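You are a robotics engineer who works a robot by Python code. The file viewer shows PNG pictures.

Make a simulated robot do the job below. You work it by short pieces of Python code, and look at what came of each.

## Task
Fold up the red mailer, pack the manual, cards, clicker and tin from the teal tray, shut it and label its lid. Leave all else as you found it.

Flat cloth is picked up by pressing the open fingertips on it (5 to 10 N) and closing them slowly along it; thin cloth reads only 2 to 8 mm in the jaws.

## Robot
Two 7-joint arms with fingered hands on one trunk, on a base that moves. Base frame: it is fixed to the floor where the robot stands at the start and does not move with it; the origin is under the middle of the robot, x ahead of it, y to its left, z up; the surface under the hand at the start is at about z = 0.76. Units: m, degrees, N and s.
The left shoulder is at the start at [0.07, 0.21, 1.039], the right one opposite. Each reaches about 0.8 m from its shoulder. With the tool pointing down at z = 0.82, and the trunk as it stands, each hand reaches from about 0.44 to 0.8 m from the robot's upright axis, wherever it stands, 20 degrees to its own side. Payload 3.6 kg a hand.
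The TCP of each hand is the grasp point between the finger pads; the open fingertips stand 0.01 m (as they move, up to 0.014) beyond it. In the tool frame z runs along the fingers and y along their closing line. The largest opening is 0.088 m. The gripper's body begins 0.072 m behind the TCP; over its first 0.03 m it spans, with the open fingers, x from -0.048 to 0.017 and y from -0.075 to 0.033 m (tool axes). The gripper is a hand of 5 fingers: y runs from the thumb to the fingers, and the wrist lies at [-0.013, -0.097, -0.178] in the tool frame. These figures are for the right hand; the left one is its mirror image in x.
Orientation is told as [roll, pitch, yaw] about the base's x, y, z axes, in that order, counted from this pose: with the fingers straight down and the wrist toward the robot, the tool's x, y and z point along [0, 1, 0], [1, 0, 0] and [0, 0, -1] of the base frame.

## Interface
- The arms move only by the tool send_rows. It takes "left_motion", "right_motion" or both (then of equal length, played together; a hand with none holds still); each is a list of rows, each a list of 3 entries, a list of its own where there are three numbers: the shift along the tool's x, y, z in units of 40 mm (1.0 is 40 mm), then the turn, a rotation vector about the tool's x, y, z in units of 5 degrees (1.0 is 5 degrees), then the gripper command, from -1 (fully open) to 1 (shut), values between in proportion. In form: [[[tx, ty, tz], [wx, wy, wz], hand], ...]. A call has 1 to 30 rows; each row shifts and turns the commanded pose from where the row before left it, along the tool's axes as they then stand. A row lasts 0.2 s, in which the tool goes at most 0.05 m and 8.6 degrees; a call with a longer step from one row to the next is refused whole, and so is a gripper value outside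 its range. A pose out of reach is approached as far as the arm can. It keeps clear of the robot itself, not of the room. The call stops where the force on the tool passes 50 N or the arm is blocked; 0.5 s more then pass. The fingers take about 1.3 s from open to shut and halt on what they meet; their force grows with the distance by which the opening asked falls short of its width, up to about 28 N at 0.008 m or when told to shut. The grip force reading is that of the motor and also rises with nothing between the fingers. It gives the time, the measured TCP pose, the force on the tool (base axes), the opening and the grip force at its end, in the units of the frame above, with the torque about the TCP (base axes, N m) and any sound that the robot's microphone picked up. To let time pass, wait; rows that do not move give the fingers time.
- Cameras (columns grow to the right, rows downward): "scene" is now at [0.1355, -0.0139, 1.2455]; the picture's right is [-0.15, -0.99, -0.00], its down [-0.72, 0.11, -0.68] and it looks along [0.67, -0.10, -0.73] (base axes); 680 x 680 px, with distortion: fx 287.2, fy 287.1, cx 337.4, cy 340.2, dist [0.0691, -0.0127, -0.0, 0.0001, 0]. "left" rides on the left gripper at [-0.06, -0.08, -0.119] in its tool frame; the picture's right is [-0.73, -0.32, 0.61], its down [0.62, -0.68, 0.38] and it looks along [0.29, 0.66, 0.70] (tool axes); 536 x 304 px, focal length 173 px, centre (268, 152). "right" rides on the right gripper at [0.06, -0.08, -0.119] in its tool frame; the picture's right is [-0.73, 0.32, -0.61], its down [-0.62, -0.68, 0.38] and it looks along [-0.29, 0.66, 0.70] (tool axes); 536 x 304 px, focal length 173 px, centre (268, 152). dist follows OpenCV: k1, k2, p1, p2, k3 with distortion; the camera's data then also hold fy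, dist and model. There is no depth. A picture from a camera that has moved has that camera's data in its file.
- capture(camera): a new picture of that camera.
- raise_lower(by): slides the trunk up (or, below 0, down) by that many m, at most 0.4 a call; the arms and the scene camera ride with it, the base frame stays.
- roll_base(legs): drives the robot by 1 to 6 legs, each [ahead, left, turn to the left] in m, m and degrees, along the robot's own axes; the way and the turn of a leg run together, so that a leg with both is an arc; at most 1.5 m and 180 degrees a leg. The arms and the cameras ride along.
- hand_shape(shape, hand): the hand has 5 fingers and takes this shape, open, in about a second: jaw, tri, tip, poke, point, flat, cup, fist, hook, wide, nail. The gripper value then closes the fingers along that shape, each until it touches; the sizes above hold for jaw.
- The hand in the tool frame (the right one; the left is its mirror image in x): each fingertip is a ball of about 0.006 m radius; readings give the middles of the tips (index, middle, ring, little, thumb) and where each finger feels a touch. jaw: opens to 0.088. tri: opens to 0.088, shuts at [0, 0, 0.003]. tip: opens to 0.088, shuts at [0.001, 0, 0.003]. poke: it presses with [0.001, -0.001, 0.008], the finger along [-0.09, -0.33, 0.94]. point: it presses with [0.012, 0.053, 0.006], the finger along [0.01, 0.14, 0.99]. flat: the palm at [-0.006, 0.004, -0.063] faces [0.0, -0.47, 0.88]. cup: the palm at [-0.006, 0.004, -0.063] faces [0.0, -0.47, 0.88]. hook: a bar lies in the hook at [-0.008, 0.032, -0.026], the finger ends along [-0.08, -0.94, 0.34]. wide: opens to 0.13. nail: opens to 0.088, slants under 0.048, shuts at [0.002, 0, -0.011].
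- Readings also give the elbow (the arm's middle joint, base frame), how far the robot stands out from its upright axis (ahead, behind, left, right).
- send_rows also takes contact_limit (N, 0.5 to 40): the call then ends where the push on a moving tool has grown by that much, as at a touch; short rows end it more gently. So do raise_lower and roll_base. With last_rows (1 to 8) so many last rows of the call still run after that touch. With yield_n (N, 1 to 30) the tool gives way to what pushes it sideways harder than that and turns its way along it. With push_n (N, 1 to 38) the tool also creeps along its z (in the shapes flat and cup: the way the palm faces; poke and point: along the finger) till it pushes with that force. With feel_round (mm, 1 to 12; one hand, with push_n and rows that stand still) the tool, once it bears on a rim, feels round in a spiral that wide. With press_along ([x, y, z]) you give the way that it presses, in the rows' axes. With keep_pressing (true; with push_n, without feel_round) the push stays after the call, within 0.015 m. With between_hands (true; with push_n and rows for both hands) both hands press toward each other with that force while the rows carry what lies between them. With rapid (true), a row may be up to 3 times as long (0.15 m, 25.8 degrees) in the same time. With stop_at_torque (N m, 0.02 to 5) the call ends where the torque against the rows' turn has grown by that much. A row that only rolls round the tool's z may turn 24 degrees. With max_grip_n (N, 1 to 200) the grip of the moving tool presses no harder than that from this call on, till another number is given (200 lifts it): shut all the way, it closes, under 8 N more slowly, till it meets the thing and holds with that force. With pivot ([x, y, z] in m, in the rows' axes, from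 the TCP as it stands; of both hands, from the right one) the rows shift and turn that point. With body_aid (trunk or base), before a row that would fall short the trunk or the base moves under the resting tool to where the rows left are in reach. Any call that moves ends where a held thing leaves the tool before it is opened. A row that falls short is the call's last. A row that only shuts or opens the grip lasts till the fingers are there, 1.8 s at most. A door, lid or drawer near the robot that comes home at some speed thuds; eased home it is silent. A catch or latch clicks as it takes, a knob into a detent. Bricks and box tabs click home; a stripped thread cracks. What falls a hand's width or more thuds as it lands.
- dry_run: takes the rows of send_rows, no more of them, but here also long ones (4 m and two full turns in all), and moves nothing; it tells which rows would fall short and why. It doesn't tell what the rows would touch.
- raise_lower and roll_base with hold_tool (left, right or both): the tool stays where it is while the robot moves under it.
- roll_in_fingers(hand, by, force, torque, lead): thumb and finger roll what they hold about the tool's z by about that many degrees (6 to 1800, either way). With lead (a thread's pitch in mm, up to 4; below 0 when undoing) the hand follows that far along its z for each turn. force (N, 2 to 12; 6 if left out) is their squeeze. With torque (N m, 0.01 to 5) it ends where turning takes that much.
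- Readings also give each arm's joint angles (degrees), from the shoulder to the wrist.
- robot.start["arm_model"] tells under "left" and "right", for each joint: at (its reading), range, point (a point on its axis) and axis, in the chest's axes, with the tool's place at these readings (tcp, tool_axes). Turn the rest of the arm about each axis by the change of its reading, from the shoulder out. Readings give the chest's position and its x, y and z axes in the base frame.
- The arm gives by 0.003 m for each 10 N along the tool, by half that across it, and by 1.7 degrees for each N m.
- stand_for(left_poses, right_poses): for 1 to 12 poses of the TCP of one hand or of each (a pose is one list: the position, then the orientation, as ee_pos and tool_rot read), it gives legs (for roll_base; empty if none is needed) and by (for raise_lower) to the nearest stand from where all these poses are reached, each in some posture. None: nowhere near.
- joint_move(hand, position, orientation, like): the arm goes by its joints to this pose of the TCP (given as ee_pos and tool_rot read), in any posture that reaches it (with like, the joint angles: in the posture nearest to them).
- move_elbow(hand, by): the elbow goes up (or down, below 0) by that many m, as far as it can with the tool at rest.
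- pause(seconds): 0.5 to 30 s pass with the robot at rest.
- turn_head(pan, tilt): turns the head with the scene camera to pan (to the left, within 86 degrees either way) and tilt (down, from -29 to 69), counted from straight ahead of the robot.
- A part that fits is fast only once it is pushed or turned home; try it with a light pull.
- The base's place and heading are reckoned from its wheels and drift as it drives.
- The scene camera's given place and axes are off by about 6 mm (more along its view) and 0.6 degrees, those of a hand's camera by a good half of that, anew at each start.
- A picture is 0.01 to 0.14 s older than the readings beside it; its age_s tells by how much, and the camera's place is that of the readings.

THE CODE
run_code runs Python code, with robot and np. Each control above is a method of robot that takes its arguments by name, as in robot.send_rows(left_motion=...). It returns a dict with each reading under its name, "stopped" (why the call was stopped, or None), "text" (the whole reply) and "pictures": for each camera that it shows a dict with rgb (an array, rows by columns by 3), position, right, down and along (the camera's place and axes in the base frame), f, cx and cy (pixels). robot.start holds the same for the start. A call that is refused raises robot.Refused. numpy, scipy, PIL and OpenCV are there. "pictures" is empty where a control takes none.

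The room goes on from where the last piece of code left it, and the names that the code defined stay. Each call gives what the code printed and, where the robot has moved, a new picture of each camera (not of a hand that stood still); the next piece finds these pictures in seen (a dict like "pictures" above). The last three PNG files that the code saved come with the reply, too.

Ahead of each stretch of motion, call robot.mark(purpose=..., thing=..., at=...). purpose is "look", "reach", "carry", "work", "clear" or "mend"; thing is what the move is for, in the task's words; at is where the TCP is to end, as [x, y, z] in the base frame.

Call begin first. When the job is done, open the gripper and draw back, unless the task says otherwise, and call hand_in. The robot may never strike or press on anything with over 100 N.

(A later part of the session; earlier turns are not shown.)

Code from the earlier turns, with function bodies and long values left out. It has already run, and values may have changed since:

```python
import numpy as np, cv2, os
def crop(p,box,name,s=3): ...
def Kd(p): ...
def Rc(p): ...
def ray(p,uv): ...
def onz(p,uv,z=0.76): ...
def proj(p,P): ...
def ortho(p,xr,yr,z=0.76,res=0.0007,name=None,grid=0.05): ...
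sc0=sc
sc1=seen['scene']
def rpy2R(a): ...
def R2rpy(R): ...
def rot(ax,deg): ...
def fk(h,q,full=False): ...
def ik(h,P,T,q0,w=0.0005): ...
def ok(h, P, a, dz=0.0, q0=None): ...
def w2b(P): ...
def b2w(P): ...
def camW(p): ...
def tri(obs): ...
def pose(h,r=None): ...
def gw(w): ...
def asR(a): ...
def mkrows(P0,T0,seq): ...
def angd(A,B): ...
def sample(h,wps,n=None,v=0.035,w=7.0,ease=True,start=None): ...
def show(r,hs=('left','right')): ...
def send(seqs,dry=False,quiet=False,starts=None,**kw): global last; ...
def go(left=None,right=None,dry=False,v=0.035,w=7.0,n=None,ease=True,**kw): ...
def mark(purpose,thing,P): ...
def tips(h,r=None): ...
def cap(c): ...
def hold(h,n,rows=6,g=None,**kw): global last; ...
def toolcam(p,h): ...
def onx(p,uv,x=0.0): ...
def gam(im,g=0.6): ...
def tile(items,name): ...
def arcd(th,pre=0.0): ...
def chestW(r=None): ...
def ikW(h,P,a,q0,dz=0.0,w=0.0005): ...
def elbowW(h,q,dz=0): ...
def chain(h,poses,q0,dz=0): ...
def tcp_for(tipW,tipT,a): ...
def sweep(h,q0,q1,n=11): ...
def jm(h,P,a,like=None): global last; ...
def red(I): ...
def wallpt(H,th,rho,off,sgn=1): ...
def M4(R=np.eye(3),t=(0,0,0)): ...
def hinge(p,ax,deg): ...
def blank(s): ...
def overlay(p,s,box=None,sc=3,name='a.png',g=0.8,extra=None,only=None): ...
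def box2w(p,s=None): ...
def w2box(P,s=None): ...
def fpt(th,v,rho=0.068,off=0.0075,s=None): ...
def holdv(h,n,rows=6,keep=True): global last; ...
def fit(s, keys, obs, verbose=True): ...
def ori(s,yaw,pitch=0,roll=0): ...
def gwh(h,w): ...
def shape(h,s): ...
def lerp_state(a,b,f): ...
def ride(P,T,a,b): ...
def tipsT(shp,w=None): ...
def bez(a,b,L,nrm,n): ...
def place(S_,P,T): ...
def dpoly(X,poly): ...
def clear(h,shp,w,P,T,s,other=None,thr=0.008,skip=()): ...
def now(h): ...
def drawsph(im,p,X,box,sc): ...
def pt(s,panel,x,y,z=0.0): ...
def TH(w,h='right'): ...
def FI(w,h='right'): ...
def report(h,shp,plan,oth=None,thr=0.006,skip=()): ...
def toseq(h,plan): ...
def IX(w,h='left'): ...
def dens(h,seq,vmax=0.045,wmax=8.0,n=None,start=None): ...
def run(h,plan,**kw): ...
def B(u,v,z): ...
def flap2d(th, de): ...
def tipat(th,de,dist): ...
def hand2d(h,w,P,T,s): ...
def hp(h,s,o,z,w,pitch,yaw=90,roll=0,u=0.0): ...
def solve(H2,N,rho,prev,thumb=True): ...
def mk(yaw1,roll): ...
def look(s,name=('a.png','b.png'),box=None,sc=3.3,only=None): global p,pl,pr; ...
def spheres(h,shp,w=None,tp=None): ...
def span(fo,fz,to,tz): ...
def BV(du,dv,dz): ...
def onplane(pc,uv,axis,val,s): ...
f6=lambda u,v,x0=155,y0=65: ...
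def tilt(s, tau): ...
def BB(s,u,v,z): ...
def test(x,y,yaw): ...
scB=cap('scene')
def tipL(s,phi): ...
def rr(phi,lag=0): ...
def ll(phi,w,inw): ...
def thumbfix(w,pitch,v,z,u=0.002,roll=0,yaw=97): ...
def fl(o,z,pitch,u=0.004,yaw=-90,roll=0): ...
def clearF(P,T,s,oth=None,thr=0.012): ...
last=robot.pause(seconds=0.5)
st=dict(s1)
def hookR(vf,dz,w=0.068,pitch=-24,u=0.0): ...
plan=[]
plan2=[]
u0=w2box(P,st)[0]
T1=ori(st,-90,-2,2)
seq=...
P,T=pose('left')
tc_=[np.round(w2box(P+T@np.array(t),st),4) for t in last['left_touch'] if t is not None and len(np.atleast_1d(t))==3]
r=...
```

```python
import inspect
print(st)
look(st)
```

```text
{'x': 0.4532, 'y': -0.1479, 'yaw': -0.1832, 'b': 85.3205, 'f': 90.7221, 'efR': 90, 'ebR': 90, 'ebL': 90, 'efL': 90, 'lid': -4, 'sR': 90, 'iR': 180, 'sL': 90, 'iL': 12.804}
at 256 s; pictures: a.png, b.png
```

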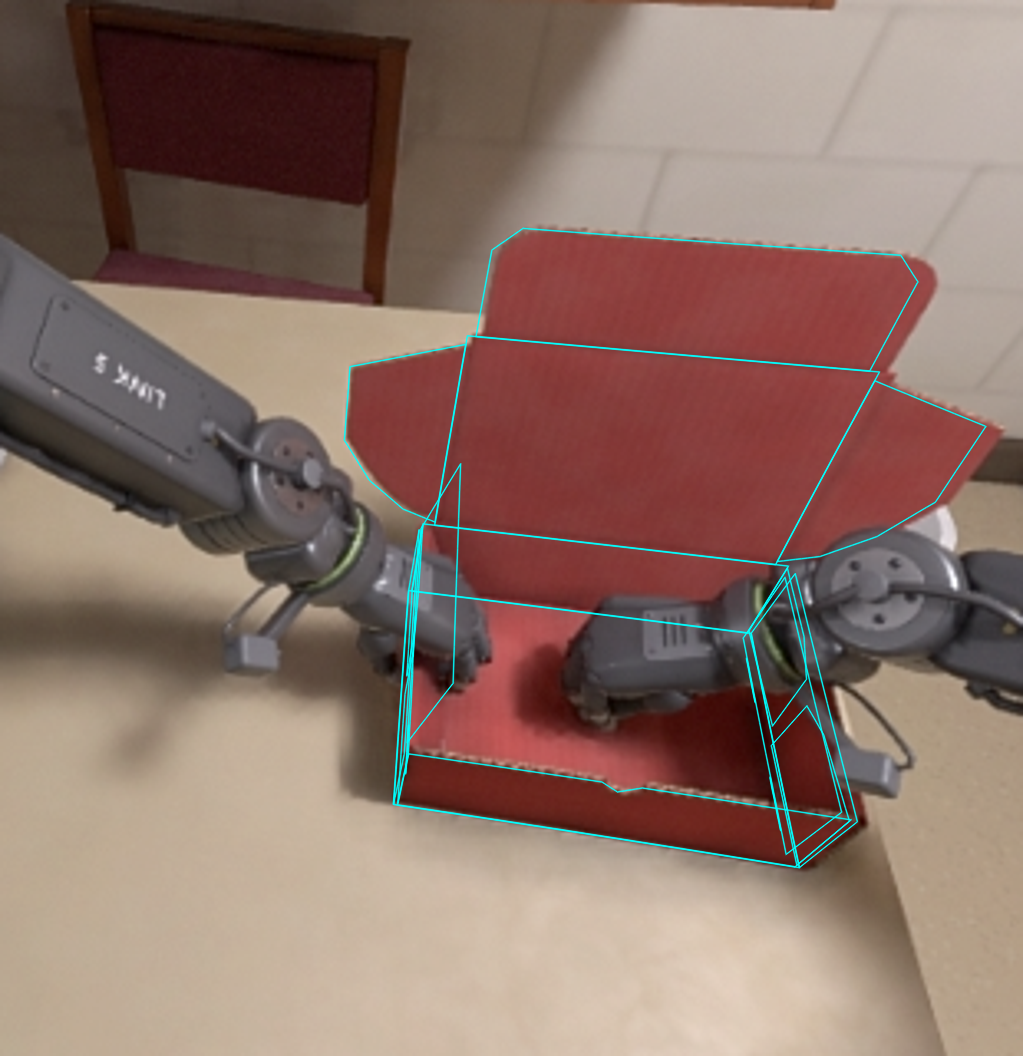

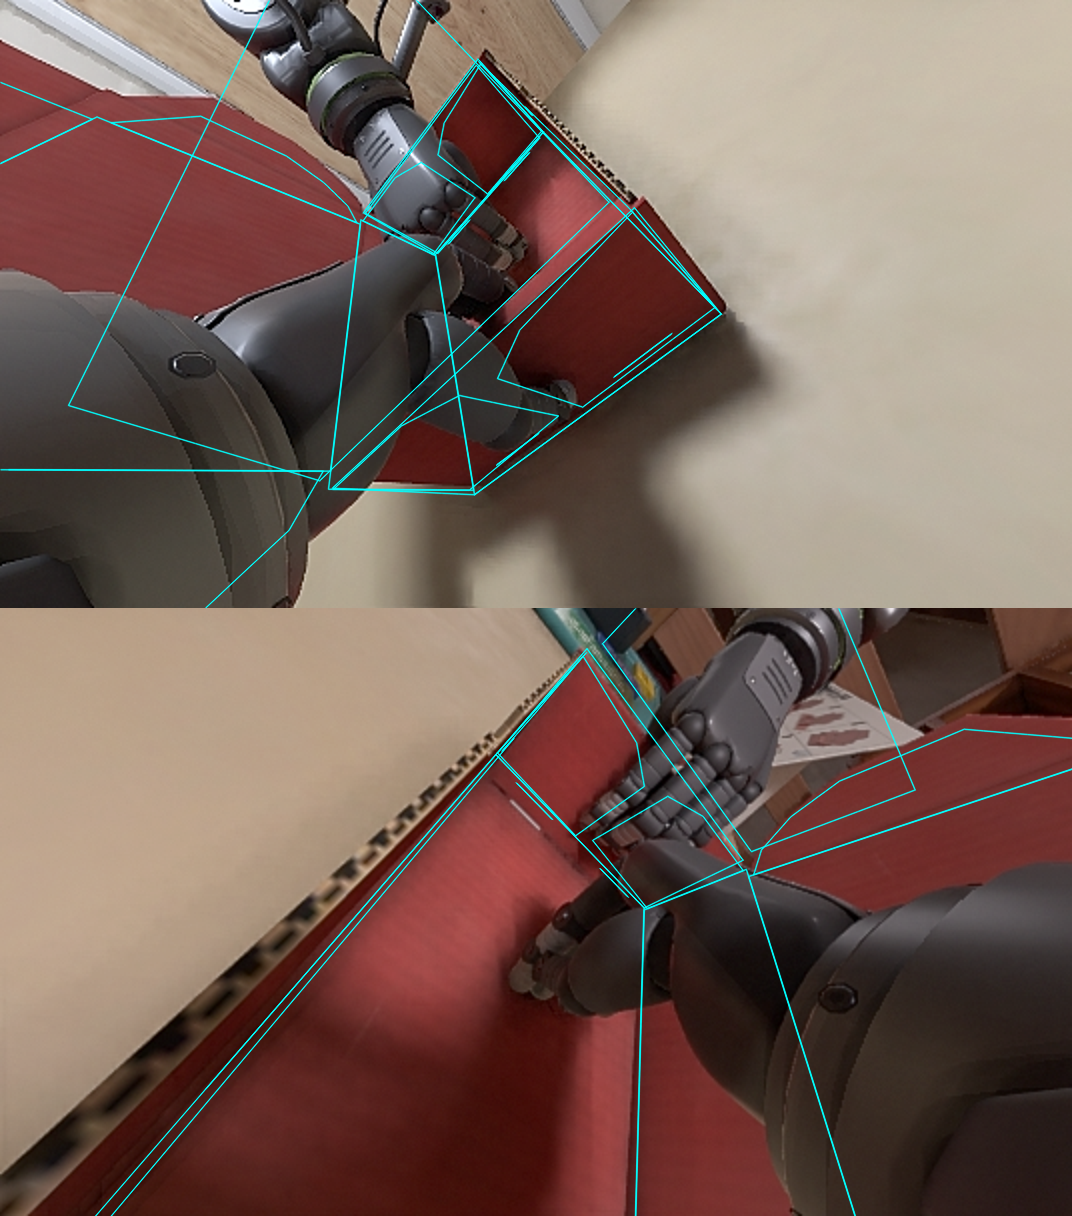

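```python
st['iL']=165; st['y']=-0.150
show(last)
P,T=pose('left')
mark('work','left inner wall of the mailer',P+[0,0,0.004])
seq=[(P+np.array([0,-0.001*k,0.003*k]),T,1.0) for k in (1,2,3,3.6)]+[(P+np.array([0,-0.0036,0.0108]),T,1.0)]*4
r=send({'left':seq},max_grip_n=26)
look(st)
```

```text
L pos [ 0.4422 -0.0349  0.7947] rpy [  2.3  -2.7 -90.5] F [-0. -8. 16.] M [-0.27 -0.03 -0.09] w 0.0214 gf 15.8 q [  96   12 -139   94  -16    8   99]
R pos [ 0.4434 -0.1592  0.7711] rpy [-3.1 -4.8 86.9] F [ 2.3  4.2 13.8] M [-0.04  0.02  0.01] w 0.0 gf 25.6 q [  73   53 -110   97  -60   30  107]
   > left_mean force: [1.12, -7.55, 16.44]
   > left_touch: [[-0.0046, 0.0156, 0.0046], [0.0087, 0.0156, 0.0048], [0.0225, 0.0136, 0.0005], [0.036, 0.012, -0.01], [-0.0007, -0.007, 0.0007]]
   > right_mean force: [1.55, 4.75, 13.61]
   > right_still pressing with: 14
   > left joints allow a turn about the tool's z of: [110.0, -180.0]
L pos [ 0.4416 -0.0346  0.7967] rpy [  1.9  -2.2 -90.2] F [-0.4  2.8 -4.7] M [-0.03 -0.02 -0.05] w 0.0102 gf 25.5 q [  98   12 -140   94  -15    8  100]
   > left_mean force: [-0.48, 3.05, -5.25]
   > left_touch: [[-0.0037, 0.006, 0.0025], [0.0101, 0.0061, 0.0018], [0.0226, 0.0071, -0.0009], -, [0.0, -0.0029, 0.0012]]
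   > right_mean force: [0.63, -0.47, 13.46]
   > right_still pressing with: 14
   > right_touch: [[0.0059, -0.003, -0.0019], -, -, -, -]
   > left joints allow a turn about the tool's z of: [110.0, -180.0]
at 258 s; pictures: scene, left, a.png, b.png
```

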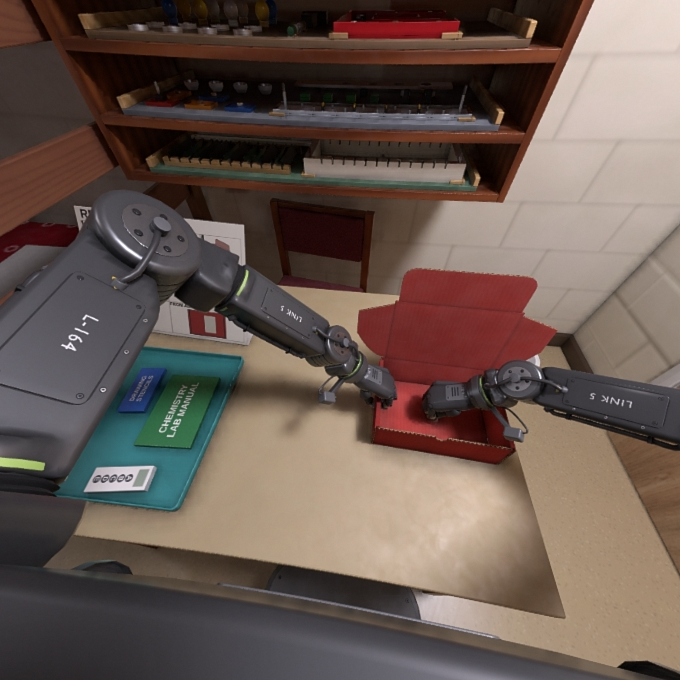

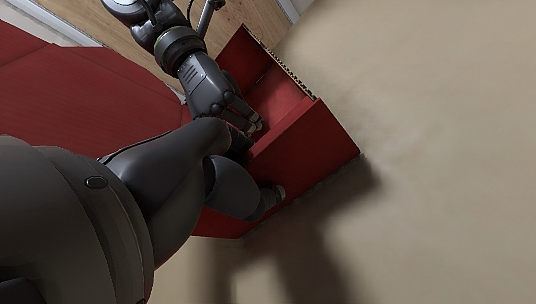

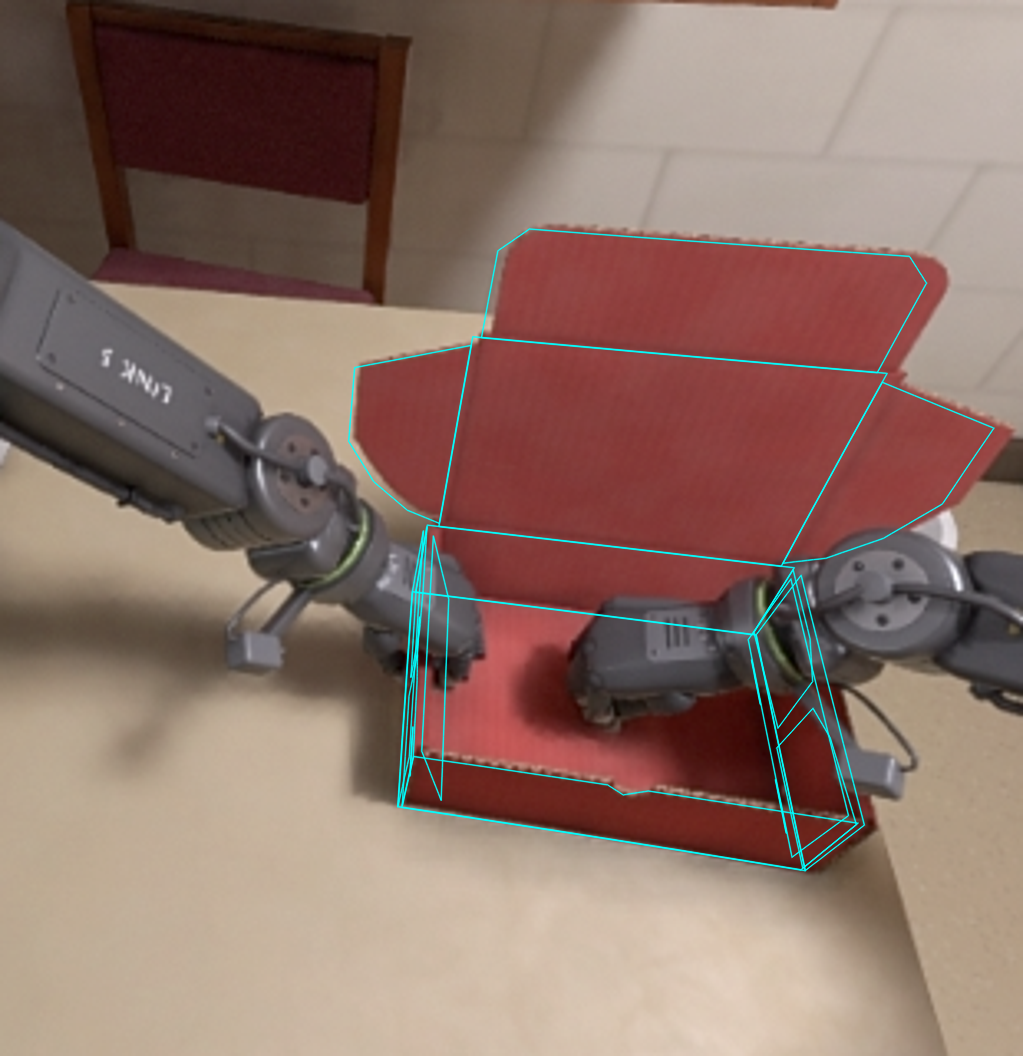

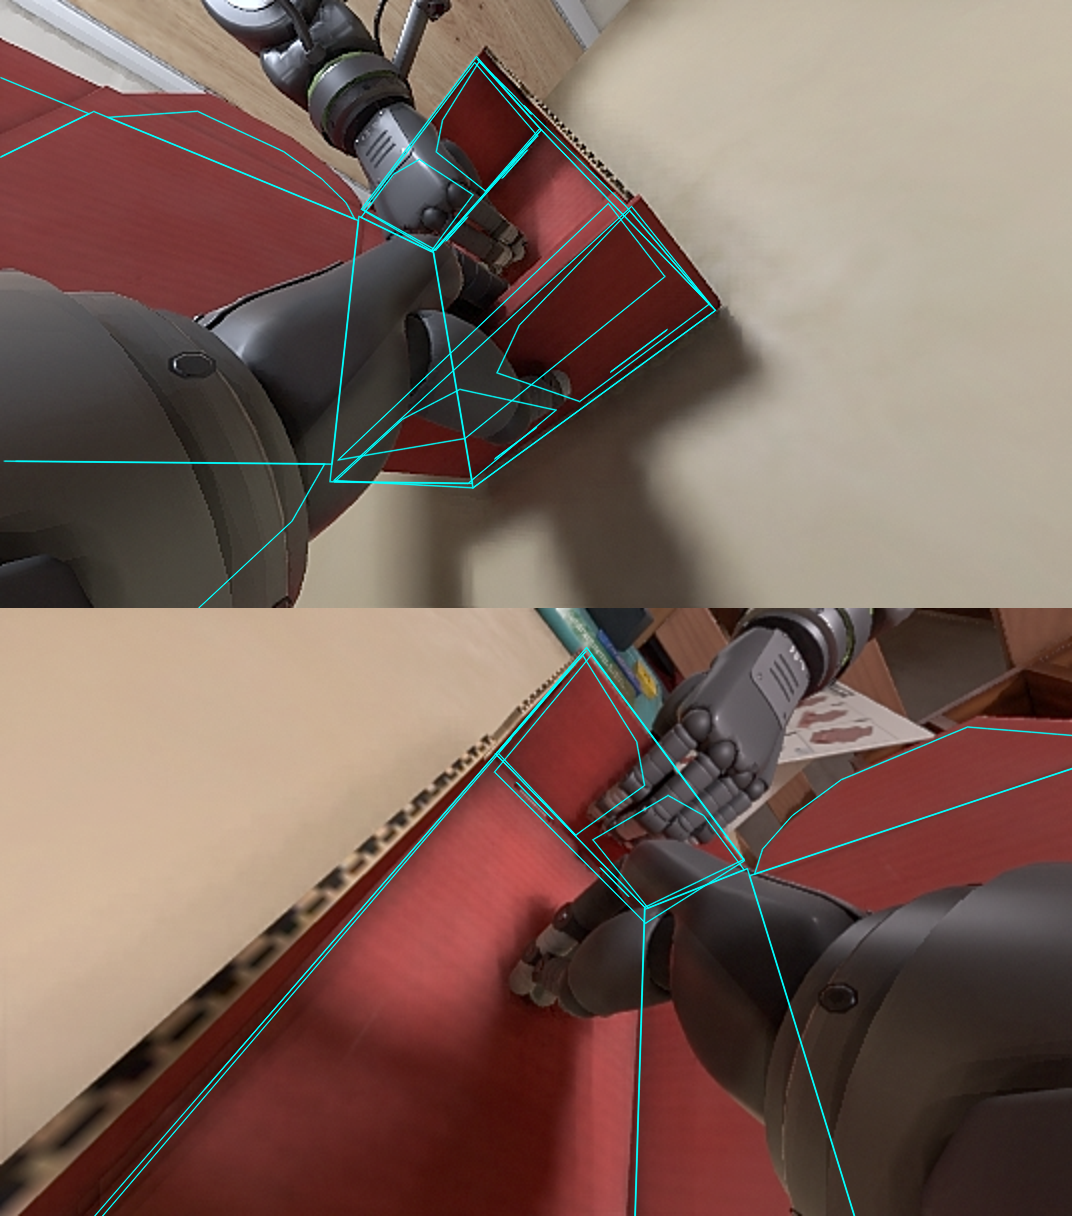

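```python
P,T=pose('left')
mark('work','left inner wall of the mailer',P+[0,0,-0.02])
dn=[float(x) for x in T.T@np.array([0,0,-1.])]
last=robot.send_rows(left_motion=[[[0,0,0],[0,0,0],1.0]]*10,push_n=26,press_along=dn,max_grip_n=14)
show(last)
look(st)
```

```text
L pos [ 0.4414 -0.0355  0.7785] rpy [  2.2  -2.2 -90.2] F [ 0.5  2.7 13.4] M [ 0.01  0.04 -0.07] w 0.0103 gf 14.2 q [  94   11 -139   91  -16    8   98]
R pos [ 0.4435 -0.161   0.7698] rpy [-3.  -4.5 86.8] F [ 0.2  0.3 13.9] M [-0.08  0.11  0.01] w 0.0 gf 25.8 q [  73   53 -110   96  -60   30  107]
   > left_mean force: [-0.48, 3.33, 10.97]
   > left_touch: [[-0.0045, 0.0062, 0.0018], [0.0098, 0.006, 0.002], [0.0235, 0.0061, -0.0005], -, [-0.0004, -0.0037, 0.0008]]
   > right_mean force: [1.02, -0.48, 13.7]
   > right_still pressing with: 14
   > right_touch: [[0.006, -0.0025, -0.0021], -, -, -, -]
   > left joints allow a turn about the tool's z of: [100.0, -180.0]
at 260 s; pictures: scene, left, a.png, b.png
```

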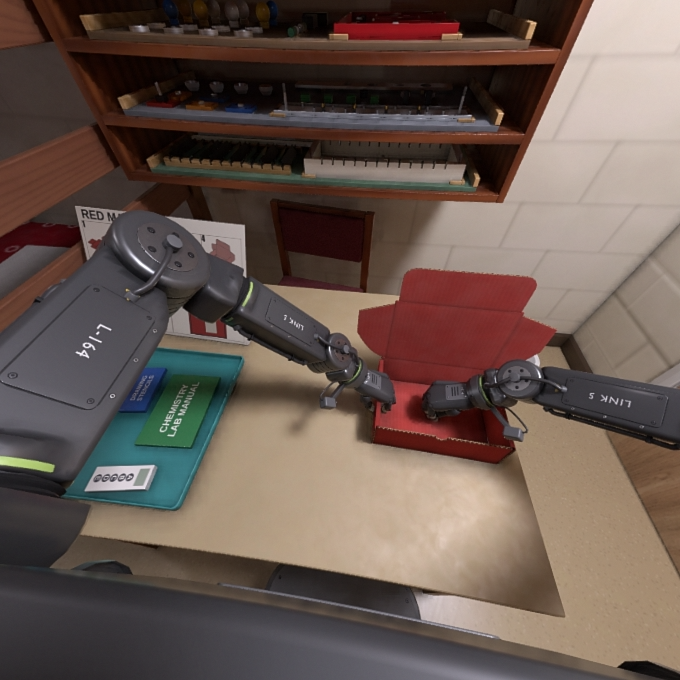

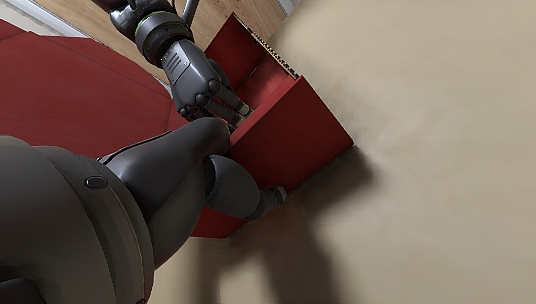

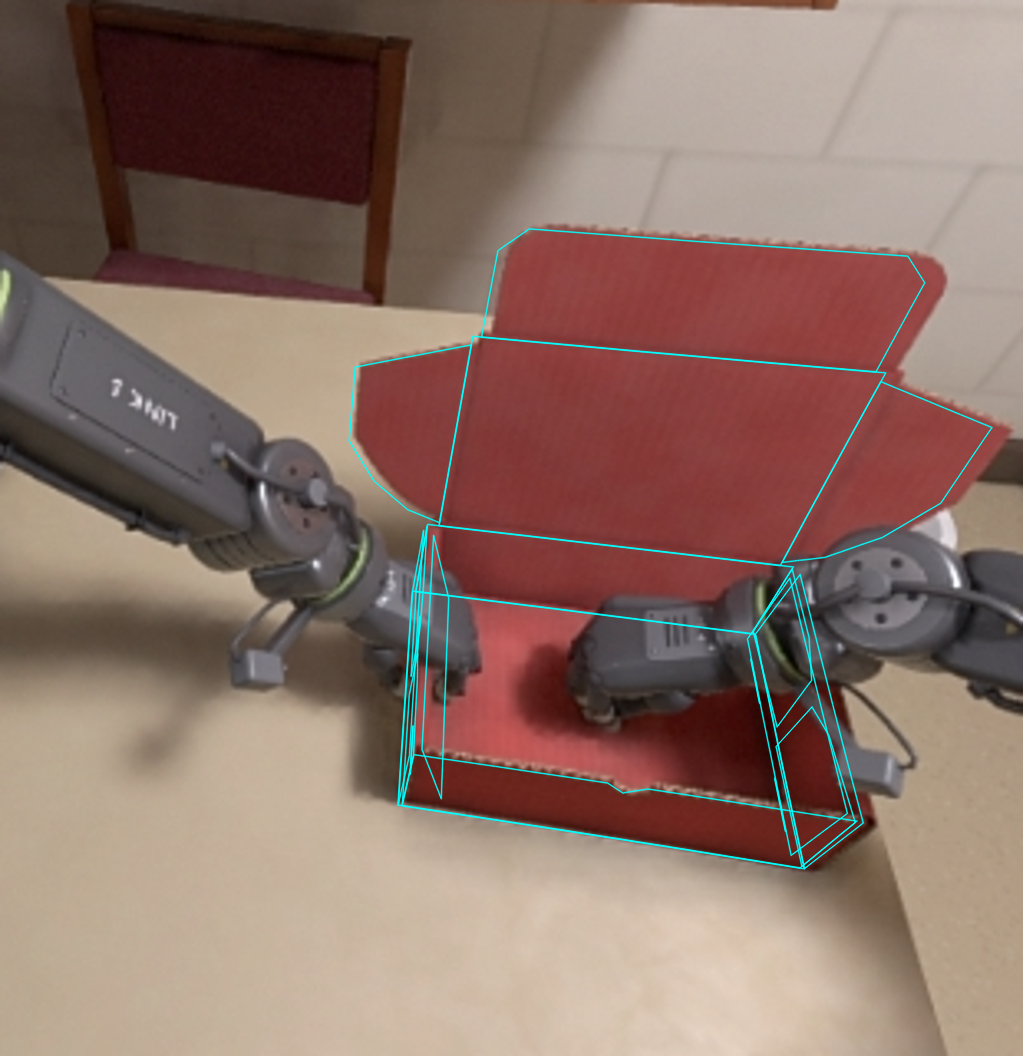

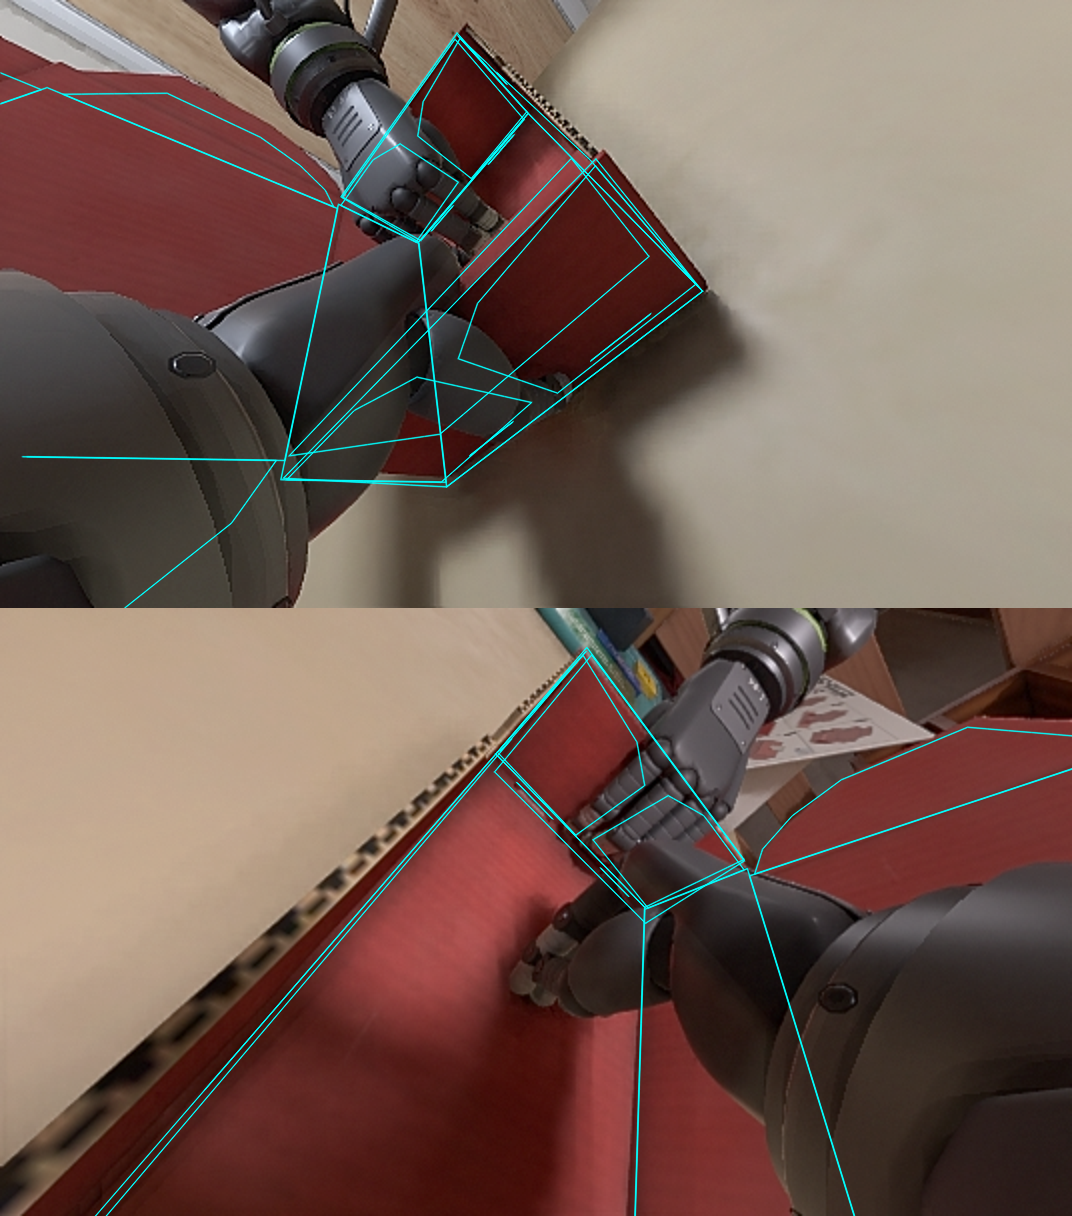

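```python
P,T=pose('left')
dn=[float(x) for x in T.T@np.array([0,0,-1.])]
last=robot.send_rows(left_motion=[[[0,0,0],[0,0,0],1.0]]*8,push_n=28,press_along=dn,max_grip_n=14)
show(last)
look(st)
```

```text
L pos [ 0.4421 -0.036   0.7734] rpy [  2.8  -2.3 -90.2] F [-1.8  2.6 27.3] M [ 0.08 -0.25 -0.01] w 0.0099 gf 13.7 q [  93   11 -139   90  -16    7   98]
R pos [ 0.4434 -0.161   0.7698] rpy [-3.  -4.5 86.7] F [ 1.5 -1.5 13.7] M [-0.05  0.12  0.01] w 0.0 gf 26.1 q [  73   53 -110   96  -59   30  107]
   > left_mean force: [-1.21, 2.99, 23.0]
   > left_touch: [[-0.0065, 0.0048, 0.0023], [0.0088, 0.0046, 0.0019], -, -, [-0.0017, -0.005, 0.0012]]
   > right_mean force: [1.36, -0.34, 13.5]
   > right_still pressing with: 14
   > right_touch: [[0.0062, -0.0031, -0.0008], -, -, -, -]
   > left joints allow a turn about the tool's z of: [100.0, -180.0]
   > heard: click, click
at 262 s; pictures: scene, left, a.png, b.png
```

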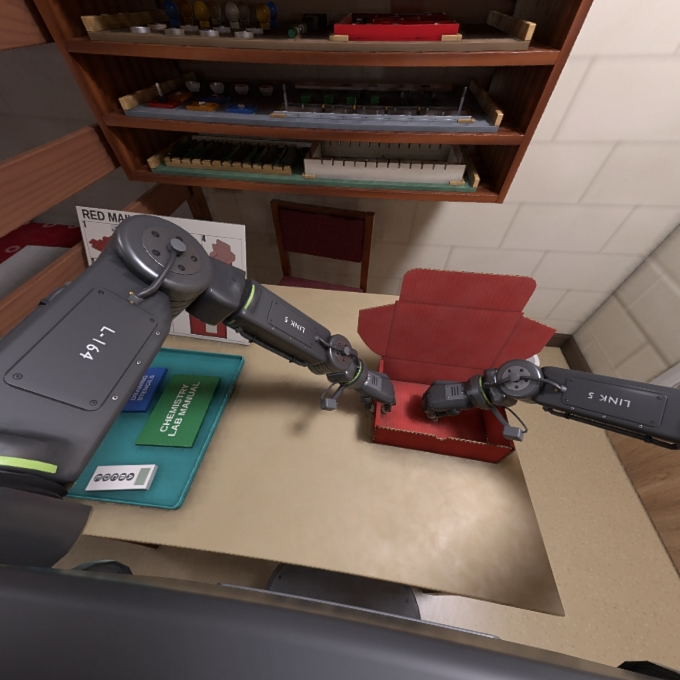

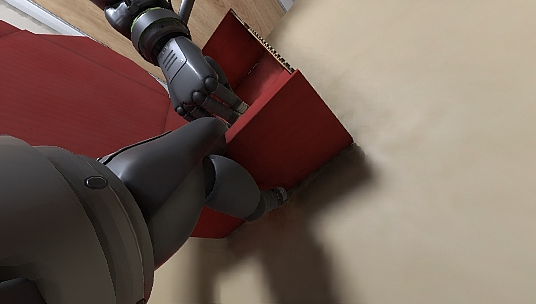

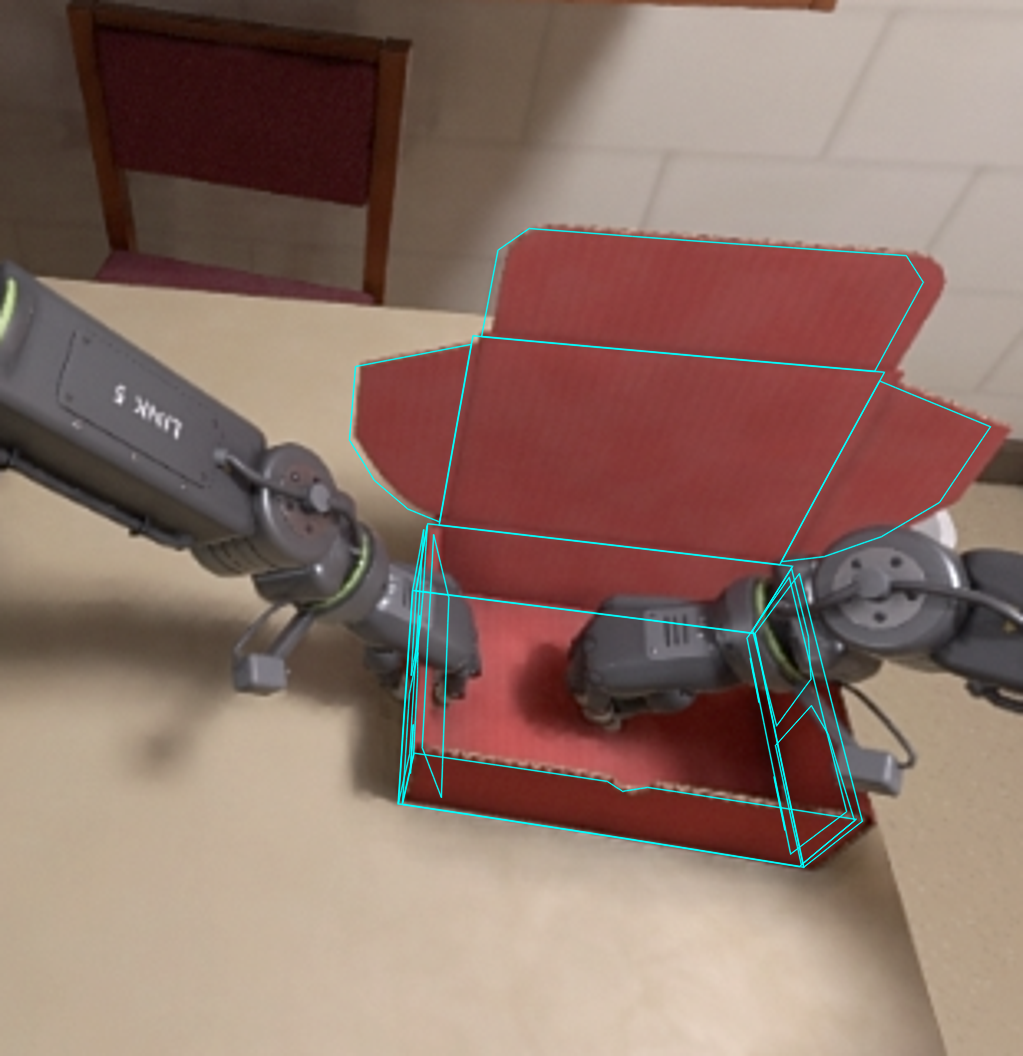

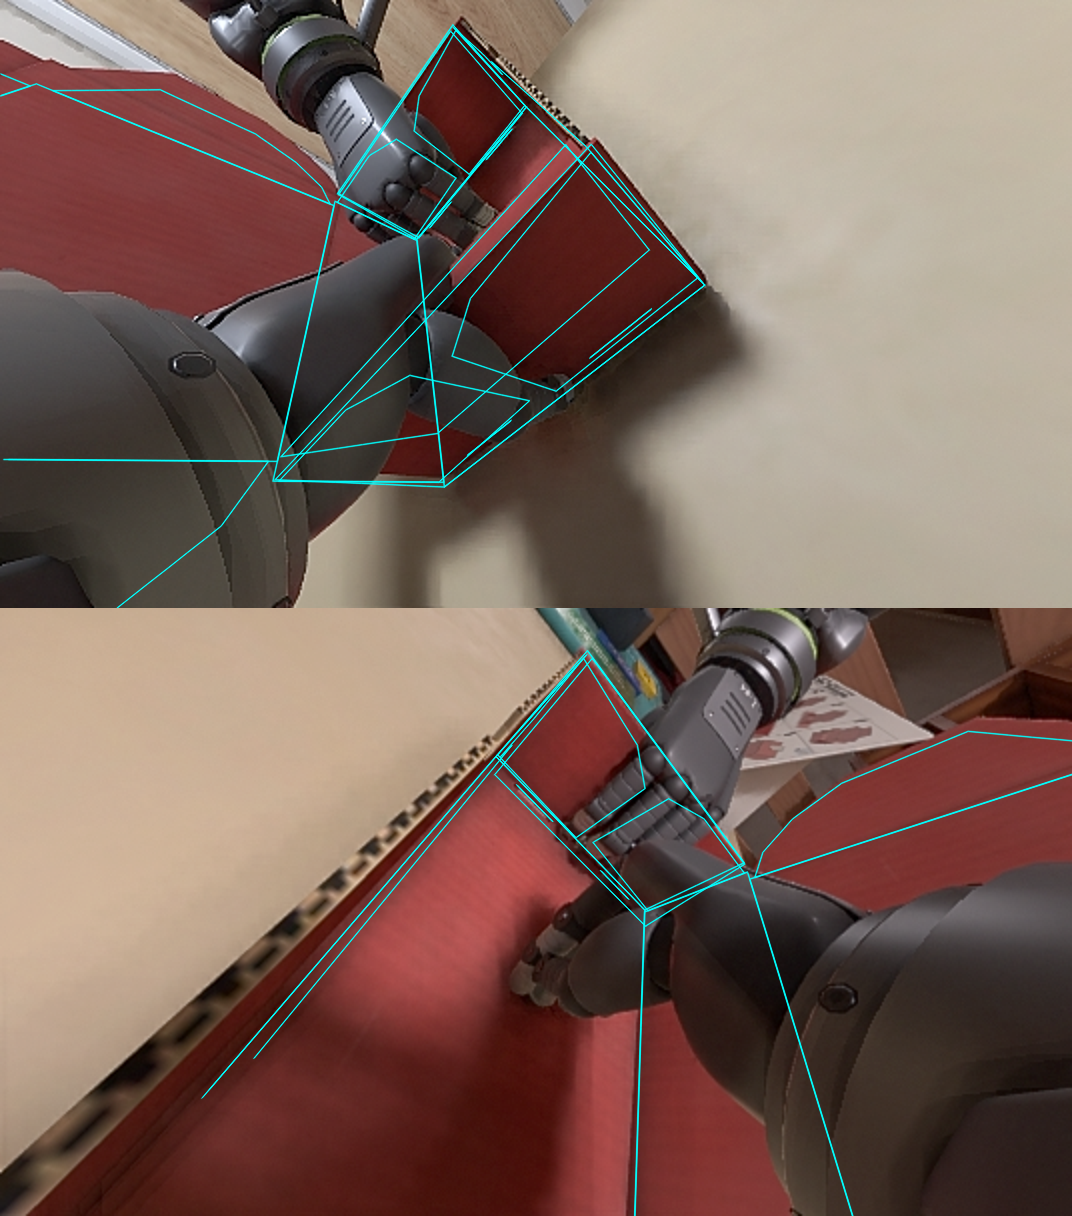

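```python
st['iL']=180
from PIL import Image
print(type(scB), scB.keys() if isinstance(scB,dict) else scB.shape)
for nm in ['scB','sc0','sc1','sc6']:
    c=globals()[nm]; print(nm,c['position'],c['along'],c['rgb'].shape,c['rgb'].dtype)
Image.fromarray(np.clip(scB['rgb'],0,255).astype(np.uint8)).resize((1360,1360),Image.LANCZOS).save('a.png')
Image.fromarray(np.clip(sc0['rgb'],0,255).astype(np.uint8)).resize((1360,1360),Image.LANCZOS).save('b.png')
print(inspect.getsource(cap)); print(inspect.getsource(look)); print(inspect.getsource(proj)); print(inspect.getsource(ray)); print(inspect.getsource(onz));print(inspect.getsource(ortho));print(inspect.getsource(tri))
```

```text
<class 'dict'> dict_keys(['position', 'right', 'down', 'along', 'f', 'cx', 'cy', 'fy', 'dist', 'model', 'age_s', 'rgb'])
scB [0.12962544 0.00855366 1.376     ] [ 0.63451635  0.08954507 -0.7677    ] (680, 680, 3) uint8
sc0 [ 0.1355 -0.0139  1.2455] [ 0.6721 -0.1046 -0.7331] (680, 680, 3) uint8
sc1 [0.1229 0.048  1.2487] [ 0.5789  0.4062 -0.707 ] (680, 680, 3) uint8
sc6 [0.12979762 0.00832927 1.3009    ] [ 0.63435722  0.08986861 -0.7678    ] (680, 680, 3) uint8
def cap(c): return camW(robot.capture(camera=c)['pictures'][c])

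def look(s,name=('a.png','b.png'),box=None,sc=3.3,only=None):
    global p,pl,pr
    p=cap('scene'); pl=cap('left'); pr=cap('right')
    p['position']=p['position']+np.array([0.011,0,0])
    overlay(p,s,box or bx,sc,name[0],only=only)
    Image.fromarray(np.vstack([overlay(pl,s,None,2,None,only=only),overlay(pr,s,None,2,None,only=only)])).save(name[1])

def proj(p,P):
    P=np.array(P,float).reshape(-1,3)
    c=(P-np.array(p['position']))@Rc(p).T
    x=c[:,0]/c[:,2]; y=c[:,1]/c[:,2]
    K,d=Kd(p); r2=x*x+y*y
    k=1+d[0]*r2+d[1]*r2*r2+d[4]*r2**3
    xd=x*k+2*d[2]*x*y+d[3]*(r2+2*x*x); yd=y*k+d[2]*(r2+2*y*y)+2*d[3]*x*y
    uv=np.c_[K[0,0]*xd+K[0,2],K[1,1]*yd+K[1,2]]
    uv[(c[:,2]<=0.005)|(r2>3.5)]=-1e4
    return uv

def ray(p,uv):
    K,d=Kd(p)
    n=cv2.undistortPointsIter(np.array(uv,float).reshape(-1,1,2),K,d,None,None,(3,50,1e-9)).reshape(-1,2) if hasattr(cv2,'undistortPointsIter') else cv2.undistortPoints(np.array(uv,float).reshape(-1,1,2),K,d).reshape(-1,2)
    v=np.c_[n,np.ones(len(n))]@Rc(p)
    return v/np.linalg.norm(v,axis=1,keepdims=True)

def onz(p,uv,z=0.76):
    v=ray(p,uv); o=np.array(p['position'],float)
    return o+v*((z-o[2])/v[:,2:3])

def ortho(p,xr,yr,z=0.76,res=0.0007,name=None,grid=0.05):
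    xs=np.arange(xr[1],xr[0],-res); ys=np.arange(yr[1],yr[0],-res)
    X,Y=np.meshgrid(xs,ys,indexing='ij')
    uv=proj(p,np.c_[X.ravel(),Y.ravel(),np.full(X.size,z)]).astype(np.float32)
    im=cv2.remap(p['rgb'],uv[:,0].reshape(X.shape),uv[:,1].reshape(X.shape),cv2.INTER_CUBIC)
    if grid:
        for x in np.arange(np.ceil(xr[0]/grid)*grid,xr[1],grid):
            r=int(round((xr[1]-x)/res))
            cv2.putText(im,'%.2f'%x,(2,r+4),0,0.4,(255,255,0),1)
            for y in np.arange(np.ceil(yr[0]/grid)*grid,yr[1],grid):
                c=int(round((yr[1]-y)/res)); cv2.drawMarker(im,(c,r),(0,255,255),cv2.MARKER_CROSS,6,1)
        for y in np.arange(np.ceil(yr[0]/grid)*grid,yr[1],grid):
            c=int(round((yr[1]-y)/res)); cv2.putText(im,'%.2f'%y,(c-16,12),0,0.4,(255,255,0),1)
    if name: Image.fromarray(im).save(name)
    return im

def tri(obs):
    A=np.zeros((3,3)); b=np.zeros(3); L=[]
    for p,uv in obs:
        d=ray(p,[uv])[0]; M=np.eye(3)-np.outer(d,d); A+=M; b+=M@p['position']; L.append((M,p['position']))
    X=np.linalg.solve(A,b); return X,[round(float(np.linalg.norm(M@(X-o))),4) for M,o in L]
at 262 s; pictures: a.png, b.png
```

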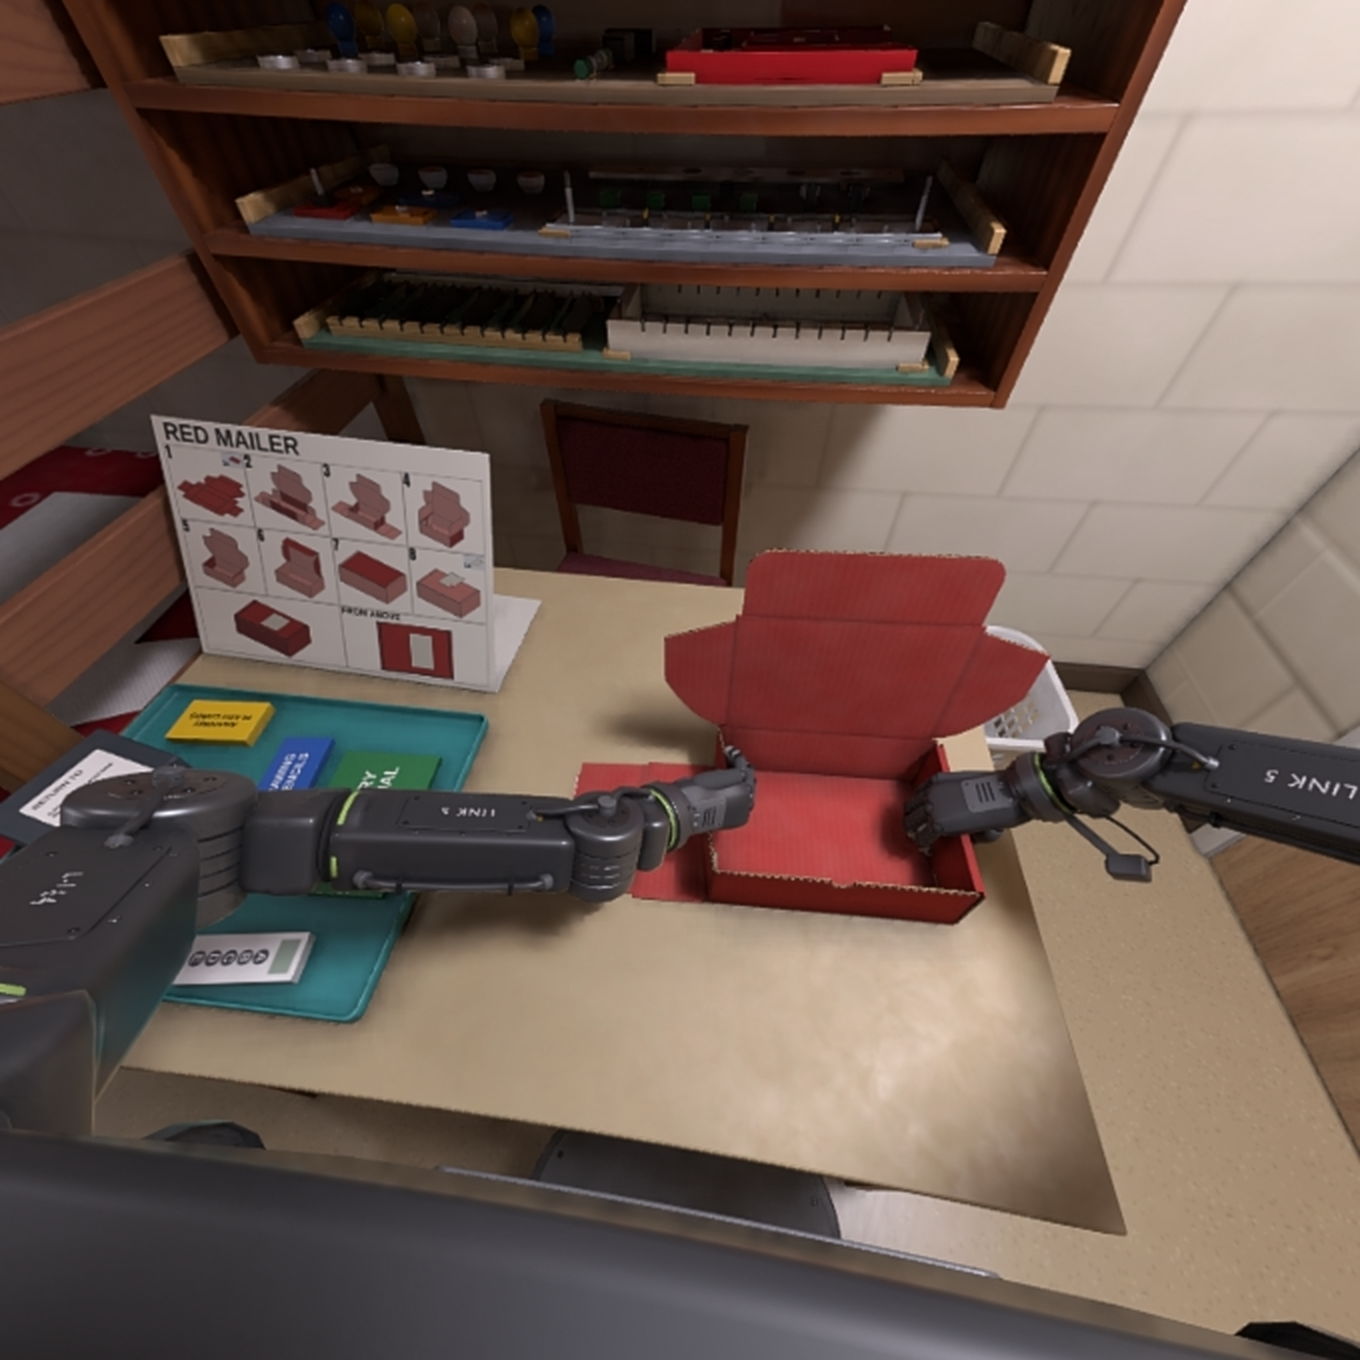

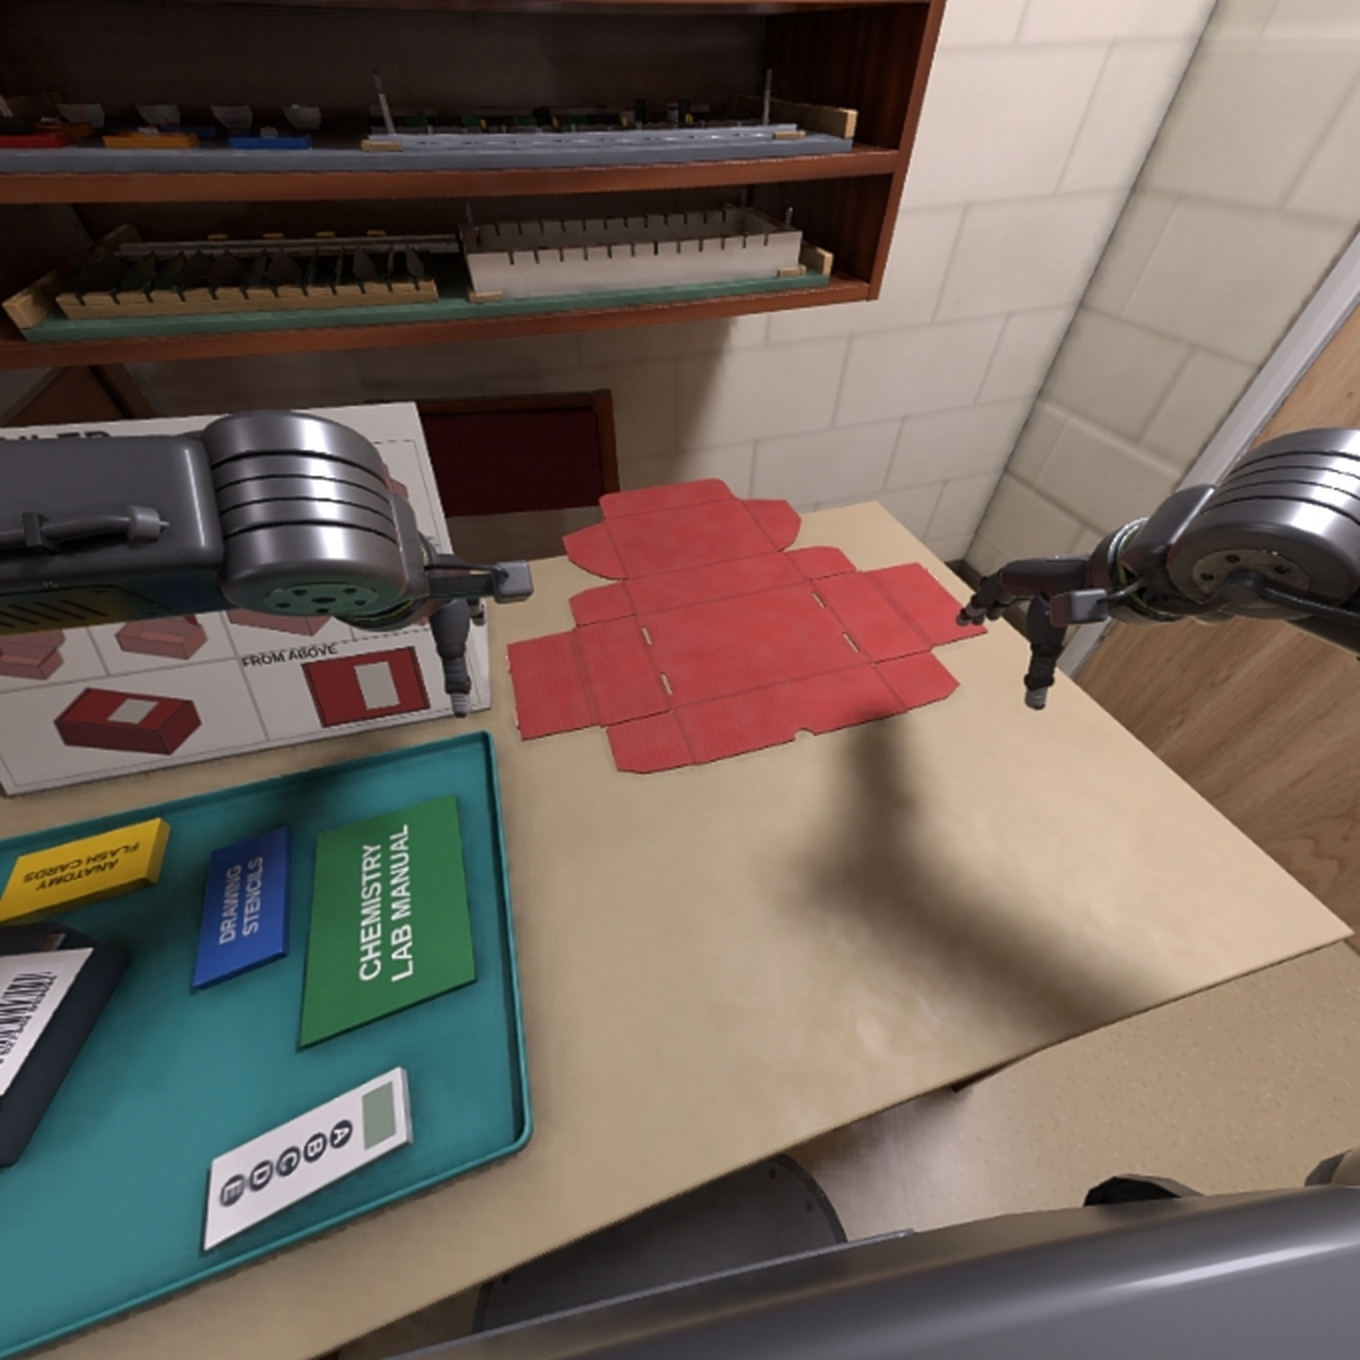

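```python
def avgcap(c,n=8):
    ps=[cap(c) for _ in range(n)]
    q=dict(ps[0]); q['rgb']=np.mean([x['rgb'].astype(float) for x in ps],0).round().astype(np.uint8); return q
scN=avgcap('scene',6)
s0=camW(sc0); s1=camW(sc1)
def crop(c,box,sc,name=None,grid=10,g=1.0):
    x0,y0,x1,y1=box
    im=c['rgb'][y0:y1,x0:x1]
    if g!=1.0: im=(255*(im/255.)**g).astype(np.uint8)
    im=cv2.resize(im,None,fx=sc,fy=sc,interpolation=cv2.INTER_CUBIC)
    im=np.ascontiguousarray(im)
    if grid:
        for x in range((x0//grid+1)*grid,x1,grid):
            X=int((x-x0+0.5)*sc); cv2.line(im,(X,0),(X,6),(255,255,0),1)
            if x%(2*grid)==0: cv2.putText(im,str(x),(X-12,18),0,0.4,(255,255,0),1)
        for y in range((y0//grid+1)*grid,y1,grid):
            Y=int((y-y0+0.5)*sc); cv2.line(im,(0,Y),(6,Y),(255,255,0),1)
            if y%(2*grid)==0: cv2.putText(im,str(y),(8,Y+4),0,0.4,(255,255,0),1)
    if name: Image.fromarray(im).save(name)
    return im
crop(scN,(60,340,260,520),6,'a.png')
crop(s0,(0,360,280,640),4,'b.png')
Image.fromarray(s1['rgb']).resize((1360,1360),Image.LANCZOS).save('c.png')
```

```text
at 262 s; pictures: a.png, b.png, c.png
```

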